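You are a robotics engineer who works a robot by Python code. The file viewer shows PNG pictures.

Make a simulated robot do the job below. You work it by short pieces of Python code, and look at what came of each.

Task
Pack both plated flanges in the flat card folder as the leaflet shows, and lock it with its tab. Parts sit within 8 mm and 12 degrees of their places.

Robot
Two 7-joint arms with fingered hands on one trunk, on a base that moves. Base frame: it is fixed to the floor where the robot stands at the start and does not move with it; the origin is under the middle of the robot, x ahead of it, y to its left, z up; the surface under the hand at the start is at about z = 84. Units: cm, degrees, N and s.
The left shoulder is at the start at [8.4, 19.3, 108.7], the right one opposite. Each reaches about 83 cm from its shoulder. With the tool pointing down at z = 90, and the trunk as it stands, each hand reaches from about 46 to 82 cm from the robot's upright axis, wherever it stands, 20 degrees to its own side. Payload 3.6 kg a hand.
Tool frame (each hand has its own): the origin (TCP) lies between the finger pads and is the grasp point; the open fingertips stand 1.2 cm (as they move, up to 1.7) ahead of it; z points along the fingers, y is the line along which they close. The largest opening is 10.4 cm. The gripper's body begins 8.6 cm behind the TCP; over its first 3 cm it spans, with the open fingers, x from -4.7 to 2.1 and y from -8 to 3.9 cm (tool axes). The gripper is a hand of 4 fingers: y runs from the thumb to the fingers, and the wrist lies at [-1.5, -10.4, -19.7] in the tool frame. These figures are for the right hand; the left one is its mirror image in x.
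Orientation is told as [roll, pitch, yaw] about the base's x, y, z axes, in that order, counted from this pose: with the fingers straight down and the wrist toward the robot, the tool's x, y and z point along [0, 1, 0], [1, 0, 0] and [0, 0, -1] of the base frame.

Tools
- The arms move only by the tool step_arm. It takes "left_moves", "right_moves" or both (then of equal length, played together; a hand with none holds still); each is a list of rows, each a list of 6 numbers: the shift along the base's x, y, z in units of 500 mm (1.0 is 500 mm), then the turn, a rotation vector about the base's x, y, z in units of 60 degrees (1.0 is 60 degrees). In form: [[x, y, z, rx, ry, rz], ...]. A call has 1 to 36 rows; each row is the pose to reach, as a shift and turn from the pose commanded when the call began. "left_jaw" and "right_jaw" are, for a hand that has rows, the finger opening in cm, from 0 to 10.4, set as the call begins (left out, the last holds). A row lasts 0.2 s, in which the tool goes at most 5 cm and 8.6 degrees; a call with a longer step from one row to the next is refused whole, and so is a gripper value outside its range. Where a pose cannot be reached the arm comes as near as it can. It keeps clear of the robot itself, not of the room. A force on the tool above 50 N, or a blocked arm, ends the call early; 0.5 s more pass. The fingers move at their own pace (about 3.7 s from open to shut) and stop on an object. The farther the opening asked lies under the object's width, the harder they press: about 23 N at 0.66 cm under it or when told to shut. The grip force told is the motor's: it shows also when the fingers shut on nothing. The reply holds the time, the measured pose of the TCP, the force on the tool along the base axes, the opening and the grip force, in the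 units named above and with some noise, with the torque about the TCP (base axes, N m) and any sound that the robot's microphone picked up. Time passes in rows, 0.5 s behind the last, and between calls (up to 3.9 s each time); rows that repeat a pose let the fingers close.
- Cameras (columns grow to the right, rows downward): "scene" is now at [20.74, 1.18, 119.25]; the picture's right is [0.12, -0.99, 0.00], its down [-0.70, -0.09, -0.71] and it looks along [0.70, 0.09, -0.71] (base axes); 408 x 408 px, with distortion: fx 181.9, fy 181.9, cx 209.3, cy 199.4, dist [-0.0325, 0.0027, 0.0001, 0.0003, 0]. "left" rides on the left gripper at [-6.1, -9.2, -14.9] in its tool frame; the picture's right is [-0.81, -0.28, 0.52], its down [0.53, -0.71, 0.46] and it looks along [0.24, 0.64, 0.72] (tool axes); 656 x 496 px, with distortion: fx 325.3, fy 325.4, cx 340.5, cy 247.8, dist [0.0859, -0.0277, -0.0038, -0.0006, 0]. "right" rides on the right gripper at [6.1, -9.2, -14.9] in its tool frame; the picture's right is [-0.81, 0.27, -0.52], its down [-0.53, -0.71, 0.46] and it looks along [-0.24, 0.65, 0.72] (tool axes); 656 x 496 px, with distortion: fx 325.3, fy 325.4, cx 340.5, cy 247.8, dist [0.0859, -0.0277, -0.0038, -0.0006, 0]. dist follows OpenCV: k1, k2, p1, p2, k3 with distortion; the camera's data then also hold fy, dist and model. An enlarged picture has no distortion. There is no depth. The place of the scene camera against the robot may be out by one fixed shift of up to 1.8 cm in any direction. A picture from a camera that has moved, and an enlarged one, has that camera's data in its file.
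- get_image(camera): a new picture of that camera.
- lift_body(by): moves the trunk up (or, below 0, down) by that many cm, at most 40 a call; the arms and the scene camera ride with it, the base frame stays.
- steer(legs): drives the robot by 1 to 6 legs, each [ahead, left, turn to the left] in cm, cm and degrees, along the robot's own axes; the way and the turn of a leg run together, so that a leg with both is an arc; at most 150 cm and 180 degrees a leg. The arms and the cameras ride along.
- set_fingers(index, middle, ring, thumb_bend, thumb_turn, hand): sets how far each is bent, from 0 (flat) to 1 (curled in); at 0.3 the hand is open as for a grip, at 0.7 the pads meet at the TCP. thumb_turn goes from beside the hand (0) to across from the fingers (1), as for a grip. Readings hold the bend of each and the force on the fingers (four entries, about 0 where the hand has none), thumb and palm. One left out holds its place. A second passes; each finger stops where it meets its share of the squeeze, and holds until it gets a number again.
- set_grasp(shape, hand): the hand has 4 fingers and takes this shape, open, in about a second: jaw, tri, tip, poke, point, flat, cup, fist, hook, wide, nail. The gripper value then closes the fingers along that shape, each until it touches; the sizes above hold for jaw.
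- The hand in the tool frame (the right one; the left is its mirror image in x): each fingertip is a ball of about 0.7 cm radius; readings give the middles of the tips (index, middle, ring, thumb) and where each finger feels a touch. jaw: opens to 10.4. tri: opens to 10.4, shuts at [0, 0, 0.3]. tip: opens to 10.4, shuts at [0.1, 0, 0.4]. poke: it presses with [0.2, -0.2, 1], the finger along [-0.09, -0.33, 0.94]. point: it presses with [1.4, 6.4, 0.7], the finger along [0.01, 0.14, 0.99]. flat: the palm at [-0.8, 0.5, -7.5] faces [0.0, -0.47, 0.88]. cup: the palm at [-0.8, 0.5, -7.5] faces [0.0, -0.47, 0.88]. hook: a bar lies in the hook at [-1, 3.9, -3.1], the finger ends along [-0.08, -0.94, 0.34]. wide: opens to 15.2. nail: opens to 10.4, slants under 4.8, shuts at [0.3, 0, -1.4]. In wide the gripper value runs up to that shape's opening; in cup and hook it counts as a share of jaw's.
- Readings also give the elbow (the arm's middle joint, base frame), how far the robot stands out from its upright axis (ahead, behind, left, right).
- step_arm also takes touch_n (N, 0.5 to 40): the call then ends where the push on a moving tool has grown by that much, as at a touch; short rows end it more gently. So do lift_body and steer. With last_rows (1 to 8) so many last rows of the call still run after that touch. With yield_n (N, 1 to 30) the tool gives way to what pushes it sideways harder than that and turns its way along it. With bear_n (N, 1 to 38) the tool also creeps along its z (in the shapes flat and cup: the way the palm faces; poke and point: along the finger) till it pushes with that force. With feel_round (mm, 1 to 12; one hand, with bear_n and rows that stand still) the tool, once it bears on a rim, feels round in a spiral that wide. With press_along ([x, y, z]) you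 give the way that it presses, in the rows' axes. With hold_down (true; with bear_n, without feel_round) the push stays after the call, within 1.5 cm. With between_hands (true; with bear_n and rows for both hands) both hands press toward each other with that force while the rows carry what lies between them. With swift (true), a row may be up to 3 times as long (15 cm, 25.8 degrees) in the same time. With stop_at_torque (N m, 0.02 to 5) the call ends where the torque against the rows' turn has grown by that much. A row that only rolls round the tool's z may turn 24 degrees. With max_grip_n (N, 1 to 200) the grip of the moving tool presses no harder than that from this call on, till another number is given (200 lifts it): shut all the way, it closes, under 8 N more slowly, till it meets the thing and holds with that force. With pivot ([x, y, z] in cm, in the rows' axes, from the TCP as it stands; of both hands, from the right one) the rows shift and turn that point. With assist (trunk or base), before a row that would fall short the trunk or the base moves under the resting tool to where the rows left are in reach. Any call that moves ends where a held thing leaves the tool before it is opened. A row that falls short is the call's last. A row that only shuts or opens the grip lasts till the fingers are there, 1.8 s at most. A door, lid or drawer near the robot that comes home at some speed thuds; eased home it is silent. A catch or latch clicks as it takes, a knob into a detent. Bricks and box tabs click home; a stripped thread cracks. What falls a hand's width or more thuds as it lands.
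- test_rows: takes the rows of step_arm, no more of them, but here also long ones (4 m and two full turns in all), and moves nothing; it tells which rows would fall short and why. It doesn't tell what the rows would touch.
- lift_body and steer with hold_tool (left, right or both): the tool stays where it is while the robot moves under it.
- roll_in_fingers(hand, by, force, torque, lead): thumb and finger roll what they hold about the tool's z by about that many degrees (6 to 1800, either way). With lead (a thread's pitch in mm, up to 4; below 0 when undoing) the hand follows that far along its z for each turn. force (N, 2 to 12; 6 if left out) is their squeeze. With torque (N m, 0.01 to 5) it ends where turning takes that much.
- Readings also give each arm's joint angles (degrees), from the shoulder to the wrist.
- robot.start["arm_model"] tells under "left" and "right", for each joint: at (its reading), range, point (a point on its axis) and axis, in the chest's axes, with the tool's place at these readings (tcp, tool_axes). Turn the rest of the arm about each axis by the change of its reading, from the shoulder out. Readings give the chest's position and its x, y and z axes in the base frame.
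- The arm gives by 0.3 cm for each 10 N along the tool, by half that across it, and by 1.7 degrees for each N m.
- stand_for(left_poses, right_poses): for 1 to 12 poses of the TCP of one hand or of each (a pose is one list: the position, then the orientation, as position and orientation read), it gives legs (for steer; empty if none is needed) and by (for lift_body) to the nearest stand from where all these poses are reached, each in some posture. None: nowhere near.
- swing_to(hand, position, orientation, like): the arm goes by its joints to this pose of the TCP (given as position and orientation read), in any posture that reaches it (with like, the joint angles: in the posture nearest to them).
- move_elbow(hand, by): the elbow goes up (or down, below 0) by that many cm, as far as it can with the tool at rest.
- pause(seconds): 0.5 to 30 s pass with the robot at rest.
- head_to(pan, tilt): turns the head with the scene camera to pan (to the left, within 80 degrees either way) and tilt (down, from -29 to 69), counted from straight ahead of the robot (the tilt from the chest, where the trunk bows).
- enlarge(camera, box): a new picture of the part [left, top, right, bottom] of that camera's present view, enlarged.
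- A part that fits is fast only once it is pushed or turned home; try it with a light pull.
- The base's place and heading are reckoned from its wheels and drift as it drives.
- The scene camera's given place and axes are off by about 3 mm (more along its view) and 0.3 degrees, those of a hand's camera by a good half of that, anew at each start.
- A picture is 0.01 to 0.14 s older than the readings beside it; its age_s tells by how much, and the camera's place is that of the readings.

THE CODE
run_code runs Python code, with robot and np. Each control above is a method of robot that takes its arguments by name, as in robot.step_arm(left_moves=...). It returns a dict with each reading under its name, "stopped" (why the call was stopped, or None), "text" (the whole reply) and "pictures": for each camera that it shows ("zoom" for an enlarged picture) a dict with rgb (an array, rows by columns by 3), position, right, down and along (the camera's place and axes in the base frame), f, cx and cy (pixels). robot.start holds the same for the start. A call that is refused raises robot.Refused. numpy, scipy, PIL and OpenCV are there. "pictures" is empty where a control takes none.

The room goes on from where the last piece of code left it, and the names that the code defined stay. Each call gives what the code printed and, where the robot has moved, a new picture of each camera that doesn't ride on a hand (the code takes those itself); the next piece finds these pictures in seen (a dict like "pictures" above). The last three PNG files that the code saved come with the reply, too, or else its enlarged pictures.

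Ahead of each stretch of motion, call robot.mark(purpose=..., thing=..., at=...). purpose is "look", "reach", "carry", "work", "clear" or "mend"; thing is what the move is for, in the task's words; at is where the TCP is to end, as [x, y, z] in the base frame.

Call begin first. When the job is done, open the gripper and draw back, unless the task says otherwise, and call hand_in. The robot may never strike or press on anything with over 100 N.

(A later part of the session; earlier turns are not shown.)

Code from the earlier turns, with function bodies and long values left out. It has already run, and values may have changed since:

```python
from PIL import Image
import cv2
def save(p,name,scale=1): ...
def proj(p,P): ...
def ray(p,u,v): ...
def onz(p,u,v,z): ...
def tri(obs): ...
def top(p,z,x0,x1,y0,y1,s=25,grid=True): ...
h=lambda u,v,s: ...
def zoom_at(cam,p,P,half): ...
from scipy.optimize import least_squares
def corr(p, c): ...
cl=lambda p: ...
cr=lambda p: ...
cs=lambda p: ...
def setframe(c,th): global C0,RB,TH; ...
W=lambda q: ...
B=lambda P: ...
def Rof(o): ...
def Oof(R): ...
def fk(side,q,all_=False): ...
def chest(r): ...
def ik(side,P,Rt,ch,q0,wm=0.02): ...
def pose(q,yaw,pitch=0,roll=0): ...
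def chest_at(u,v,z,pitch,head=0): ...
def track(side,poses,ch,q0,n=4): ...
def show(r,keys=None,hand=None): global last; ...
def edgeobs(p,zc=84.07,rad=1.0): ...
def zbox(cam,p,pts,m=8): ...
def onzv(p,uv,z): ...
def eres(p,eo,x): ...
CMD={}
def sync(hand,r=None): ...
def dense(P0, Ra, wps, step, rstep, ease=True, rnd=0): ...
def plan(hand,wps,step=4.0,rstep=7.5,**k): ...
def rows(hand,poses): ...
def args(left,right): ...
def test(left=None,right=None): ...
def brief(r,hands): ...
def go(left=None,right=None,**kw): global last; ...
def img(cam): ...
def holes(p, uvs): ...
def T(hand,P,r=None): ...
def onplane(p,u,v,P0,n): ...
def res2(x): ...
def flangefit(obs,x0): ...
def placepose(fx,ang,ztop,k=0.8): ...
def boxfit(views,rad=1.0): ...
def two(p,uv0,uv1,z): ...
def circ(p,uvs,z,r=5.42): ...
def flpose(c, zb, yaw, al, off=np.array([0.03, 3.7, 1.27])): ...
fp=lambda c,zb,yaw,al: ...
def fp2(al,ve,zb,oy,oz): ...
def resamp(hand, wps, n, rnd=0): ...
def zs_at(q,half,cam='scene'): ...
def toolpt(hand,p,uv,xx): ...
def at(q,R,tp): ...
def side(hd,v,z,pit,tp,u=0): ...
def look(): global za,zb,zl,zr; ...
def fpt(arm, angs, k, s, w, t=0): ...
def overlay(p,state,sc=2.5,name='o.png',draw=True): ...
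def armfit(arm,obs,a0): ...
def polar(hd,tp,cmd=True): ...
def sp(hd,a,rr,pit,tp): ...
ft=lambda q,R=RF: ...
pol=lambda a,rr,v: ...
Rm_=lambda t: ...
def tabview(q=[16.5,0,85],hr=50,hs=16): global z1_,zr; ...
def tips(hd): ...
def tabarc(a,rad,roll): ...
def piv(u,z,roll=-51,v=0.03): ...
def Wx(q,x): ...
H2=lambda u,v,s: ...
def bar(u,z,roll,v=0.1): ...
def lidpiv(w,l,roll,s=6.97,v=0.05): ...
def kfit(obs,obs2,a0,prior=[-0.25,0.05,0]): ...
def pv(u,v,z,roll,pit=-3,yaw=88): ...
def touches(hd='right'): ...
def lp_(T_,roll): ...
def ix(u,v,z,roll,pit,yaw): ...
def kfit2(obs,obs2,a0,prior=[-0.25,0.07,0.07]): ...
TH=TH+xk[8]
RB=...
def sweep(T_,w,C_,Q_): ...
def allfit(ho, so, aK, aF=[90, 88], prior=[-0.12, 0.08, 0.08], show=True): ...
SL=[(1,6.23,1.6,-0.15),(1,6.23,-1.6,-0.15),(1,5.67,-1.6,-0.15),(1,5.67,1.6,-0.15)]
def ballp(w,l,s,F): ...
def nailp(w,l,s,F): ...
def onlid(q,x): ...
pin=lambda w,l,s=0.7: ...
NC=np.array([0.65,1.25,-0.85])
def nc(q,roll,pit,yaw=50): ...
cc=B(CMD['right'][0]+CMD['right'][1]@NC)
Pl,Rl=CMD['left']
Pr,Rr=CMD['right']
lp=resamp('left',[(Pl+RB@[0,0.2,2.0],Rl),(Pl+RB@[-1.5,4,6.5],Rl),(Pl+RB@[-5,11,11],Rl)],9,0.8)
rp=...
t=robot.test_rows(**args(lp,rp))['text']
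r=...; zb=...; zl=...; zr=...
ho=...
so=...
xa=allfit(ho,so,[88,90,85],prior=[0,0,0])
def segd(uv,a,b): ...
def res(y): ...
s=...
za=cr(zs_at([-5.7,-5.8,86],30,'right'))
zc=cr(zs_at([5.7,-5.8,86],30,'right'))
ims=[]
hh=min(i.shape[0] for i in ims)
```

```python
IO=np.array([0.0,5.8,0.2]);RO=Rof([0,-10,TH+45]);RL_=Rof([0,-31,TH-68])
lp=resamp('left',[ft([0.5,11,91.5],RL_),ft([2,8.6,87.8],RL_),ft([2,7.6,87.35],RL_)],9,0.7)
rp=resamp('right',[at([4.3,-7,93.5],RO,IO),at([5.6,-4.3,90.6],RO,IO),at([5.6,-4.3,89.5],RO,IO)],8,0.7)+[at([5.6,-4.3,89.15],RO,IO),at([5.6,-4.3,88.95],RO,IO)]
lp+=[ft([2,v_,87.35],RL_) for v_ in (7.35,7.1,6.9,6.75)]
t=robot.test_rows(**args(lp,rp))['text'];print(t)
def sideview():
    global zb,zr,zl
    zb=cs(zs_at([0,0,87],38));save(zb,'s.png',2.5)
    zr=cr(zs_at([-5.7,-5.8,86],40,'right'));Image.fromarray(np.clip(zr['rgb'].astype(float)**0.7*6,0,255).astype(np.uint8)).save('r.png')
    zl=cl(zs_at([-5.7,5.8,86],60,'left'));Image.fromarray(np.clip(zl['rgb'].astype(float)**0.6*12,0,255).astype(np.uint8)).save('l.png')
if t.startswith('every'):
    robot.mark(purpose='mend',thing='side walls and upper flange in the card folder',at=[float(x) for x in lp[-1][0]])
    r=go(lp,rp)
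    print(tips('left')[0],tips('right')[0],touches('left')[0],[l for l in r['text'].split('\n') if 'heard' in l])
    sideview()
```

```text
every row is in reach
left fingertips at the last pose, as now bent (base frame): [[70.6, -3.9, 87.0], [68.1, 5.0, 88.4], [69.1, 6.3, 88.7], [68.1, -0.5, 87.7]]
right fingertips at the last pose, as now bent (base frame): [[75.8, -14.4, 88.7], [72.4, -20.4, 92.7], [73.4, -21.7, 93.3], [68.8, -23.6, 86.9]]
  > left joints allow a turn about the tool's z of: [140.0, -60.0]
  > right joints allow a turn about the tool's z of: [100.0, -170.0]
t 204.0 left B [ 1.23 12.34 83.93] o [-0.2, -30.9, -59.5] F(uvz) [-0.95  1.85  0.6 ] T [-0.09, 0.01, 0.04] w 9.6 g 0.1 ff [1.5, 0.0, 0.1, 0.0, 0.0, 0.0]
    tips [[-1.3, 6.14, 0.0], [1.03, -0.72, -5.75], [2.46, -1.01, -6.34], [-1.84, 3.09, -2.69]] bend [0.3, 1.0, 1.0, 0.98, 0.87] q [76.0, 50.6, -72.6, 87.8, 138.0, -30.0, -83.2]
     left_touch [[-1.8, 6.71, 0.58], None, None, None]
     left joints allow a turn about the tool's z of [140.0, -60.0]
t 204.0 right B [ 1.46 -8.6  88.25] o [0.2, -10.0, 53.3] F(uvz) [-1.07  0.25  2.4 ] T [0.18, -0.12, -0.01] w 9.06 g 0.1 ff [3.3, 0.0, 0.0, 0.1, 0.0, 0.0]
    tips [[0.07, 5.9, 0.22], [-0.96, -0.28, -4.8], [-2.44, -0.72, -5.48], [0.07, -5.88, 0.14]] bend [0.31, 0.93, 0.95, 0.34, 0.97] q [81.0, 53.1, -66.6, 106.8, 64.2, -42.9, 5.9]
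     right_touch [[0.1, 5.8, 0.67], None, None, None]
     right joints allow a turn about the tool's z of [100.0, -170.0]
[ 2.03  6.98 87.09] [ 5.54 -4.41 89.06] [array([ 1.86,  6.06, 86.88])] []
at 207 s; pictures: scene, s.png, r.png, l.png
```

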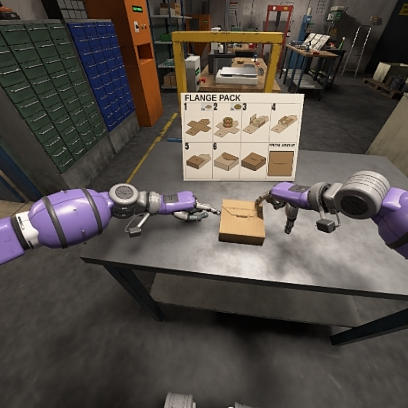

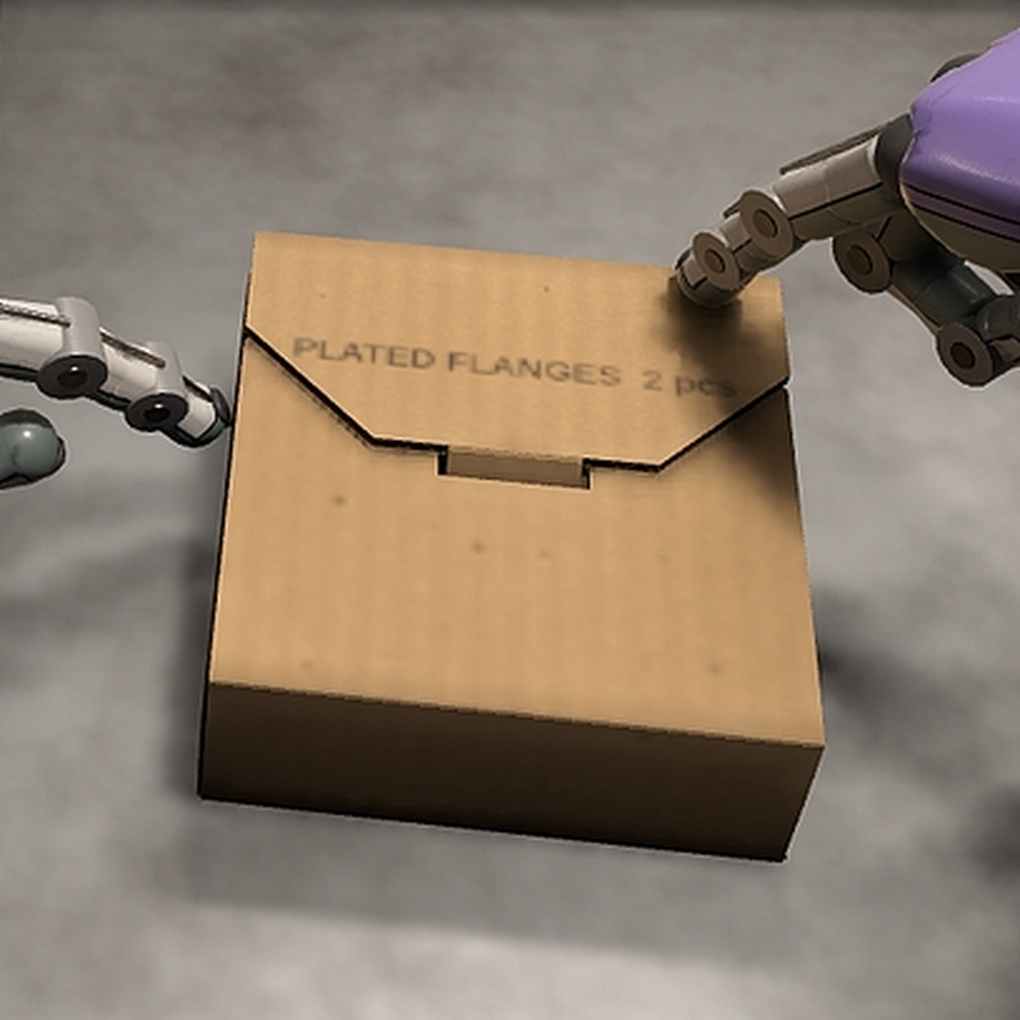

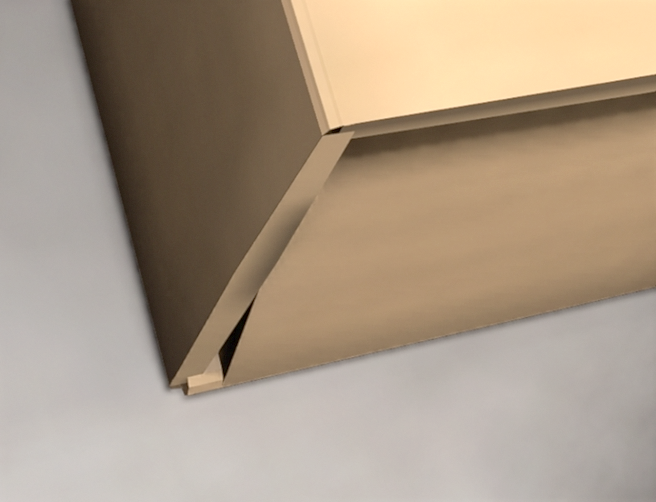

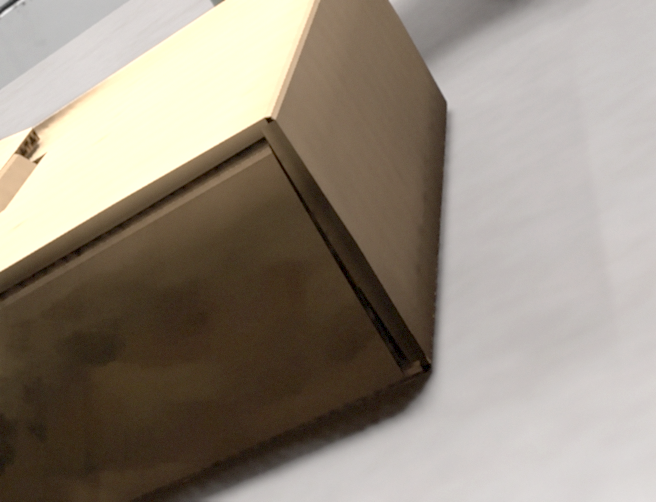

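```python
def lean(p,arm,a,b):
    d0=np.array(b,float)-a;d0/=np.linalg.norm(d0)
    def f(y):
        A_,B_=[proj(p,W(fpt(arm,[y[0]],0,s_,-5.74,-0.15))) for s_ in (0,3)];d=(B_-A_)/np.linalg.norm(B_-A_);return [d[0]*d0[1]-d[1]*d0[0]]
    return least_squares(f,[95]).x[0].round(1)
print('before',lean(zr,'R',(222,384),(258,292)),lean(zl,'L',(402,372),(272,151)))
lp=[ft([2,v_,87.4],RL_) for v_ in (6.68,6.48,6.3,6.2)]
rp=[at([5.6,-4.3,88.72],RO,IO)]
robot.mark(purpose='mend',thing='side walls and upper flange in the card folder',at=[float(x) for x in lp[-1][0]])
r=go(lp,rp)
print(tips('left')[0],tips('right')[0],touches('left')[0],[l for l in r['text'].split('\n') if 'heard' in l])
sideview()
```

```text
before 98.4 91.2
  > left joints allow a turn about the tool's z of: [140.0, -60.0]
  > right joints allow a turn about the tool's z of: [100.0, -170.0]
t 208.4 left B [ 1.07 11.98 83.88] o [-0.3, -31.1, -59.6] F(uvz) [-0.93  6.9   1.8 ] T [-0.26, -0.04, 0.02] w 9.6 g 0.1 ff [7.2, 0.0, 0.0, 0.0, 0.0, 0.0]
    tips [[-1.32, 6.06, -0.01], [1.03, -0.72, -5.75], [2.46, -1.01, -6.34], [-1.84, 3.09, -2.69]] bend [0.31, 1.0, 1.0, 0.98, 0.87] q [75.8, 50.3, -72.5, 88.0, 137.8, -29.7, -83.0]
     left_touch [[-1.78, 6.46, 0.55], None, None, None]
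     left joints allow a turn about the tool's z of [140.0, -60.0]
t 208.4 right B [ 1.64 -8.26 88.36] o [0.0, -10.7, 53.2] F(uvz) [2.98 1.09 8.5 ] T [0.37, -0.22, -0.05] w 9.07 g 0.1 ff [8.1, 0.1, 0.0, 0.0, 0.0, 0.0]
    tips [[-0.04, 5.44, 0.28], [-0.96, -0.28, -4.8], [-2.44, -0.72, -5.48], [0.07, -5.88, 0.14]] bend [0.34, 0.93, 0.95, 0.34, 0.97] q [80.7, 53.0, -66.5, 106.9, 63.6, -42.3, 6.2]
     right_touch [[0.06, 5.34, 0.76], None, None, None]
     right joints allow a turn about the tool's z of [100.0, -170.0]
[ 1.81  6.69 87.02] [ 5.48 -4.47 89.09] [array([ 1.62,  5.93, 86.75])] []
at 211 s; pictures: scene, s.png, r.png, l.png
```

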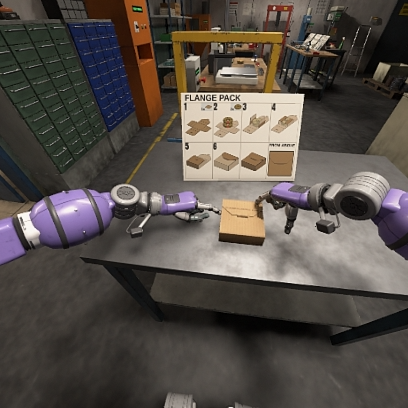

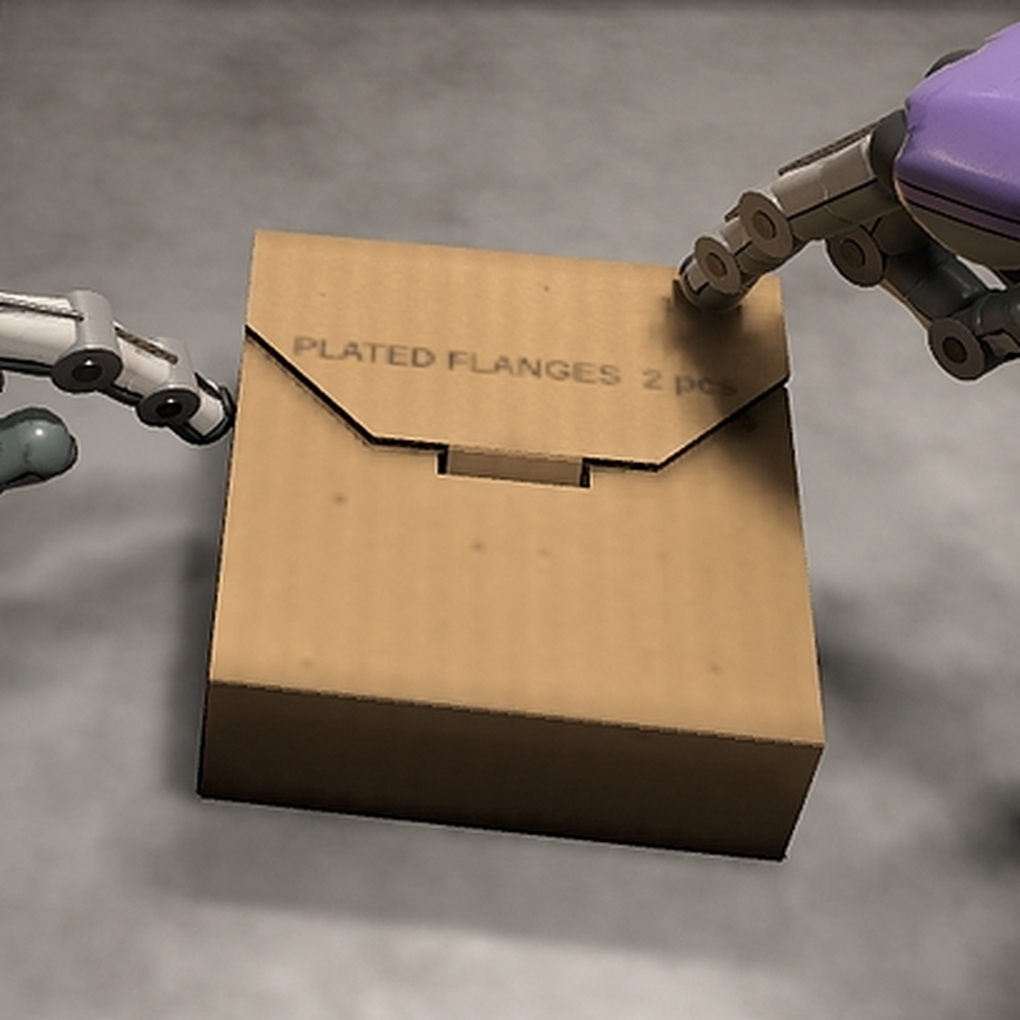

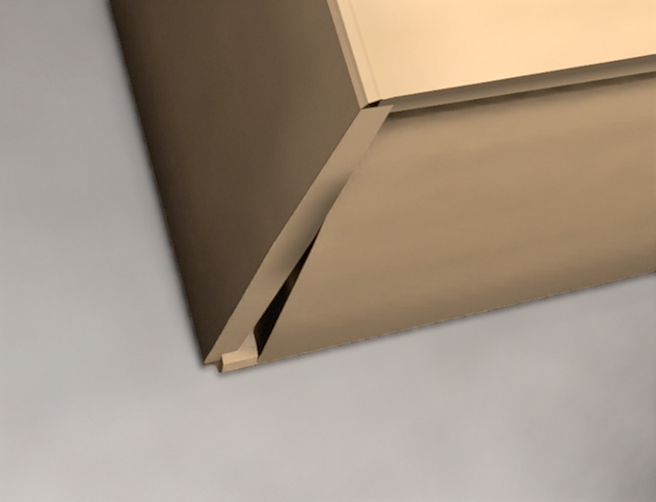

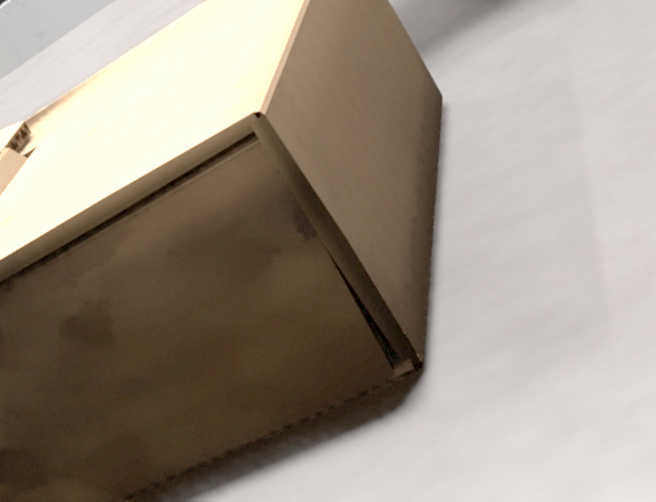

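```python
aR,aL=lean(zr,'R',(257,359),(323,224)),lean(zl,'L',(394,372),(328,249));print(aR,aL)
if max(aR,aL)<97.5:
    Pl,Rl=CMD['left'];Pr,Rr=CMD['right']
    lp=[(Pl+RB@[0,0.6,0],Rl),(Pl+RB@[0,1.8,0.3],Rl)];lp+=dense(*lp[-1],[(Pl+RB@[-2,5,4],Rl),(Pl+RB@[-9,9,12],Rl)],2.5,6,rnd=0.8)
    rp=[(Pr,Rr),(Pr+RB@[0,0,0.7],Rr),(Pr+RB@[-0.2,-0.4,2.2],Rr)];rp+=dense(*rp[-1],[(Pr+RB@[-1.5,-3,5.5],Rr),(Pr+RB@[-5.5,-10,10],Rr)],2.5,6,rnd=0.8)
    t=robot.test_rows(**args(lp,rp))['text'];print(t)
    if t.startswith('every'):
        robot.mark(purpose='clear',thing='locked card folder',at=[float(x) for x in rp[-1][0]])
        r=go(lp,rp);print([l for l in r['text'].split('\n') if 'heard' in l])
        r=robot.set_grasp(shape='jaw',hand='left');last=r;print([l for l in r['text'].split('\n') if 'heard' in l or 'width' in l])
        sideview()
```

```text
93.9 99.2
at 211 s; pictures: none, as the robot has not moved
```

```python
Pl,Rl=CMD['left'];Pr,Rr=CMD['right']
lp=[(Pl+RB@[0,0.6,0],Rl),(Pl+RB@[0,1.8,0.3],Rl),(Pl+RB@[-0.6,3.2,1.5],Rl),(Pl+RB@[-1.8,4.8,3.6],Rl),(Pl+RB@[-3.6,6.2,6.0],Rl),(Pl+RB@[-5.5,7.4,8.3],Rl),(Pl+RB@[-7.2,8.3,10.2],Rl),(Pl+RB@[-8.4,8.8,11.4],Rl),(Pl+RB@[-9,9,12],Rl)]
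rp=[(Pr+RB@d,Rr) for d in ([0,0,0.2],[0,0,0.9],[-0.2,-0.4,2.3],[-0.8,-1.6,4.2],[-1.8,-3.6,6.0],[-3,-5.8,7.5],[-4.2,-7.8,8.8],[-5.1,-9.3,9.6],[-5.5,-10,10])]
t=robot.test_rows(**args(lp,rp))['text'];print(t)
if t.startswith('every'):
    robot.mark(purpose='clear',thing='locked card folder',at=[float(x) for x in rp[-1][0]])
    r=go(lp,rp);print([l for l in r['text'].split('\n') if 'heard' in l])
    sideview()
```

```text
every row is in reach
left fingertips at the last pose, as now bent (base frame): [[60.4, 3.2, 99.1], [58.0, 12.1, 100.4], [59.0, 13.3, 100.8], [58.0, 6.6, 99.8]]
right fingertips at the last pose, as now bent (base frame): [[71.6, -25.3, 98.4], [68.4, -31.1, 102.4], [69.3, -32.4, 103.0], [64.8, -34.3, 96.7]]
  > left joints allow a turn about the tool's z of: [160.0, -20.0]
  > right joints allow a turn about the tool's z of: [150.0, -180.0]
t 215.7 left B [-8.07 20.72 95.89] o [-0.1, -30.8, -59.7] F(uvz) [0.41 0.75 0.8 ] T [0.0, 0.0, -0.03] w 0.0 g 0.0 ff [0.0, 0.0, 0.1, 0.1, 0.0, 0.0]
    tips [[-1.42, 6.32, -0.04], [1.03, -0.72, -5.75], [2.46, -1.01, -6.34], [-1.84, 3.09, -2.69]] bend [0.29, 1.0, 1.0, 0.98, 0.87] q [75.8, 79.9, -65.7, 115.0, 143.7, -33.0, -76.6]
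     left joints allow a turn about the tool's z of [160.0, -20.0]
t 215.7 right B [ -3.95 -18.55  97.79] o [0.1, -9.6, 53.2] F(uvz) [ 0.11  0.08 -0.6 ] T [-0.01, -0.03, 0.0] w 9.79 g 0.1 ff [0.1, 0.0, 0.1, 0.0, 0.0, 0.0]
    tips [[0.01, 5.97, 0.24], [-0.96, -0.28, -4.8], [-2.44, -0.72, -5.48], [0.07, -5.88, 0.14]] bend [0.3, 0.93, 0.95, 0.34, 0.97] q [83.5, 75.8, -57.9, 118.6, 88.0, -47.0, -6.7]
     right joints allow a turn about the tool's z of [150.0, -180.0]
[]
at 216 s; pictures: scene, s.png, r.png, l.png
```

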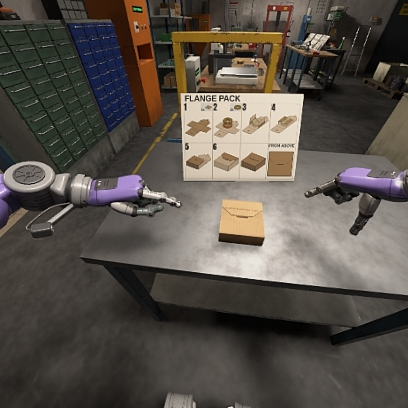

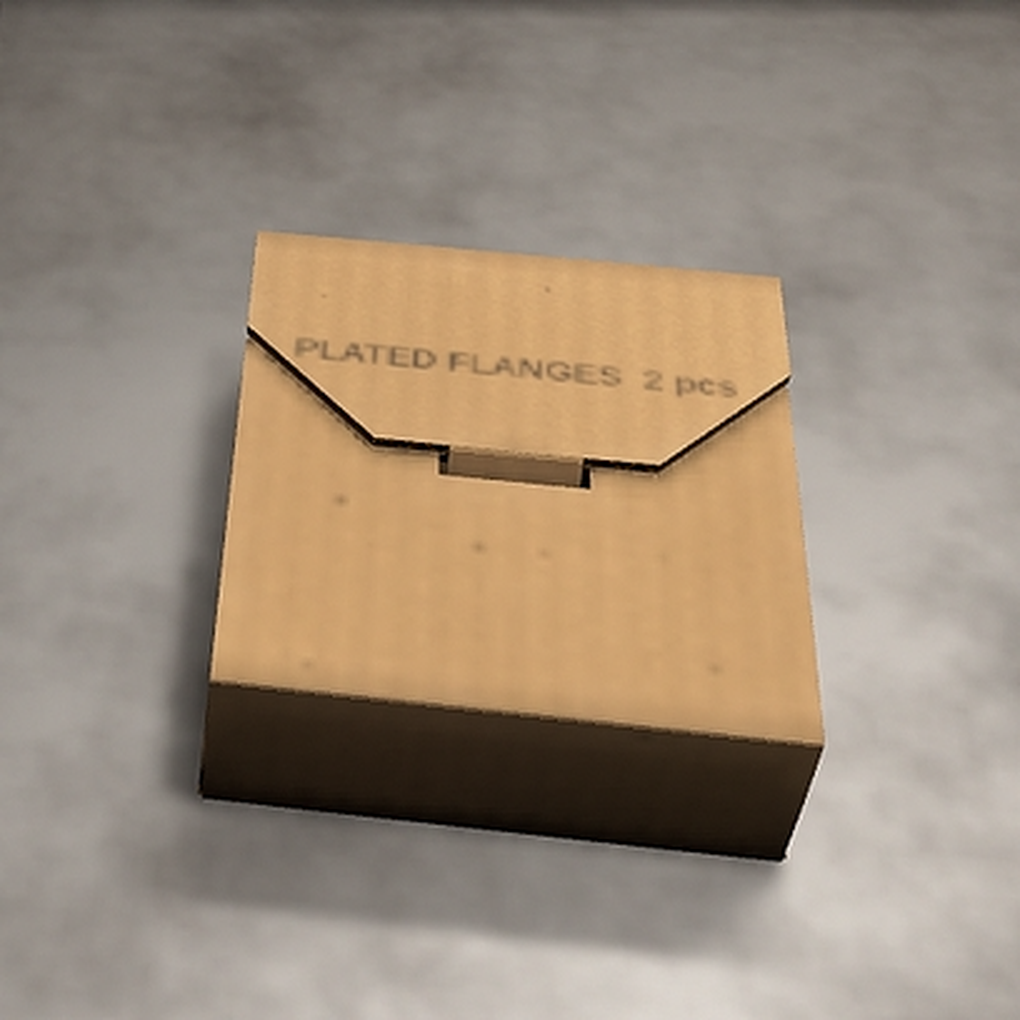

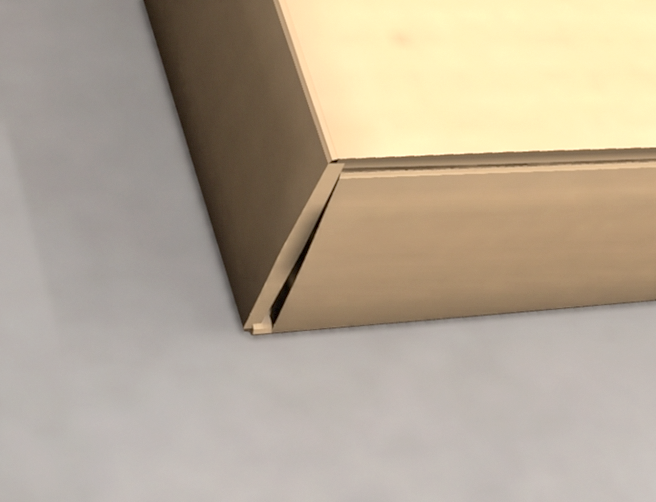

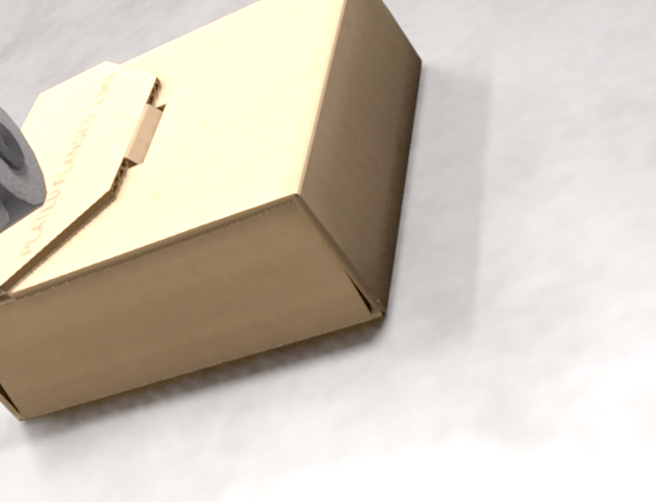

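```python
print('R',lean(zr,'R',(272,330),(339,180)))
zz=[cl(zs_at([-5.7,5.8,85.8],24,'left')),cl(zs_at([5.7,5.8,85.8],24,'left'))]
ims=[]
for z_ in zz:
    im=np.clip(z_['rgb'].astype(float)**0.6*12,0,255).astype(np.uint8).copy()
    for ang,c_ in ((90,(0,255,0)),(102,(255,0,0))):
        for w_ in (-5.74,5.74):
            uv=np.array([proj(z_,W(fpt('L',[ang],0,s_,w_,-0.15))) for s_ in (0,3.6)])+[-70*np.sign(-w_),0]
            cv2.polylines(im,[np.round(uv*8).astype(np.int32)],False,c_,1,cv2.LINE_AA,3)
    ims.append(im)
hh=min(i.shape[0] for i in ims);Image.fromarray(np.hstack([i[:hh] for i in ims])).save('l.png')
```

```text
R 92.0
at 216 s; pictures: l.png
```

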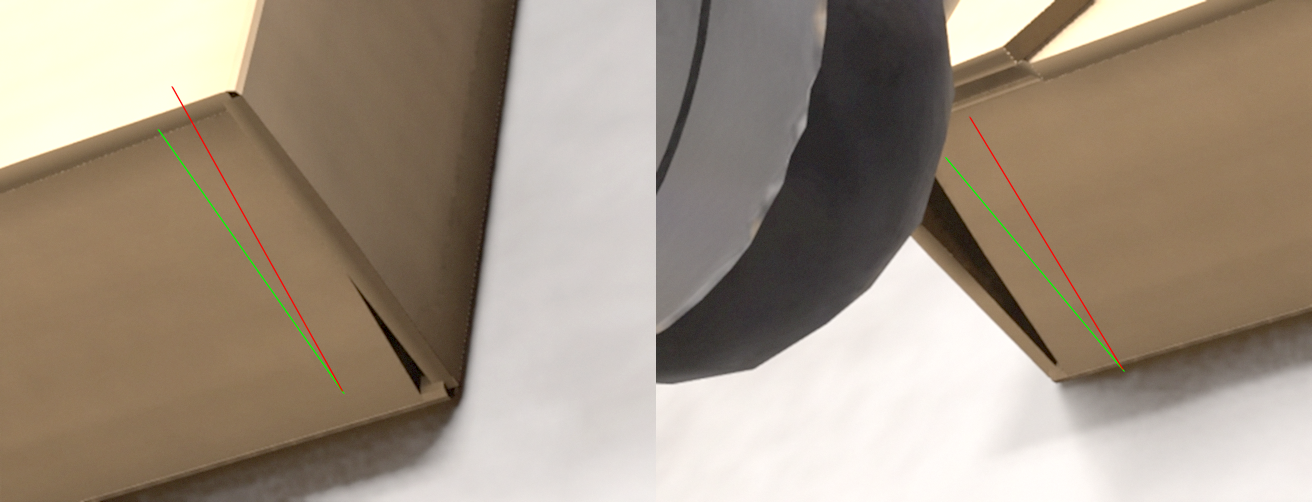

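```python
print('L',lean(zz[0],'L',(421,396),(350,277)))
robot.mark(purpose='clear',thing='locked card folder',at=[float(x) for x in CMD['left'][0]])
r=robot.set_grasp(shape='jaw',hand='left');last=r
print([l for l in r['text'].split('\n') if 'heard' in l or 'width' in l],tips('left'),tips('right'))
zb=robot.enlarge(camera='scene',box=[160,85,330,255])['pictures']['zoom'];save(zb,'s.png',2.5)
```

```text
L 98.5
['left_width: 9.27', 'right_width: 9.79'] [[-6.65 15.7  98.62]
 [-5.34 16.85 98.14]
 [-3.88 17.76 98.2 ]
 [-9.88 24.87 92.76]] [[  0.24 -14.31  98.51]
 [ -4.01 -19.96 102.45]
 [ -3.34 -21.39 103.04]
 [ -8.07 -22.56  96.65]]
at 217 s; pictures: scene, s.png
```

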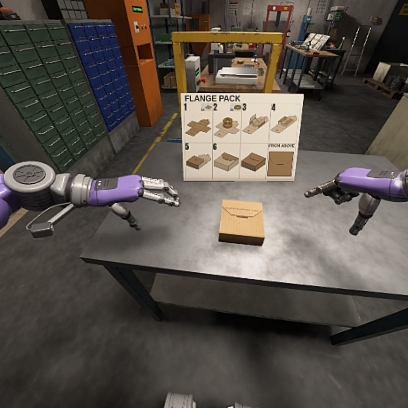

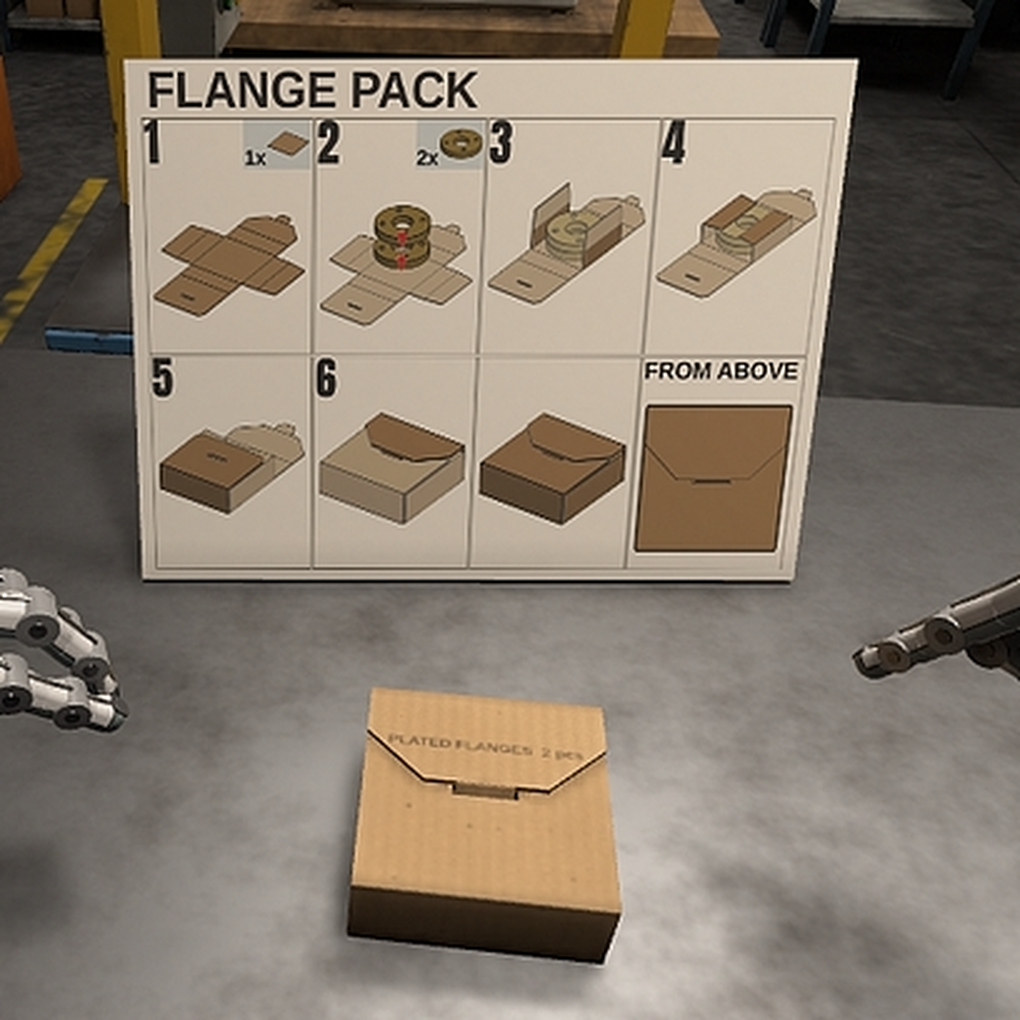

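Request:
hand_in()

```text
Handed in.
```

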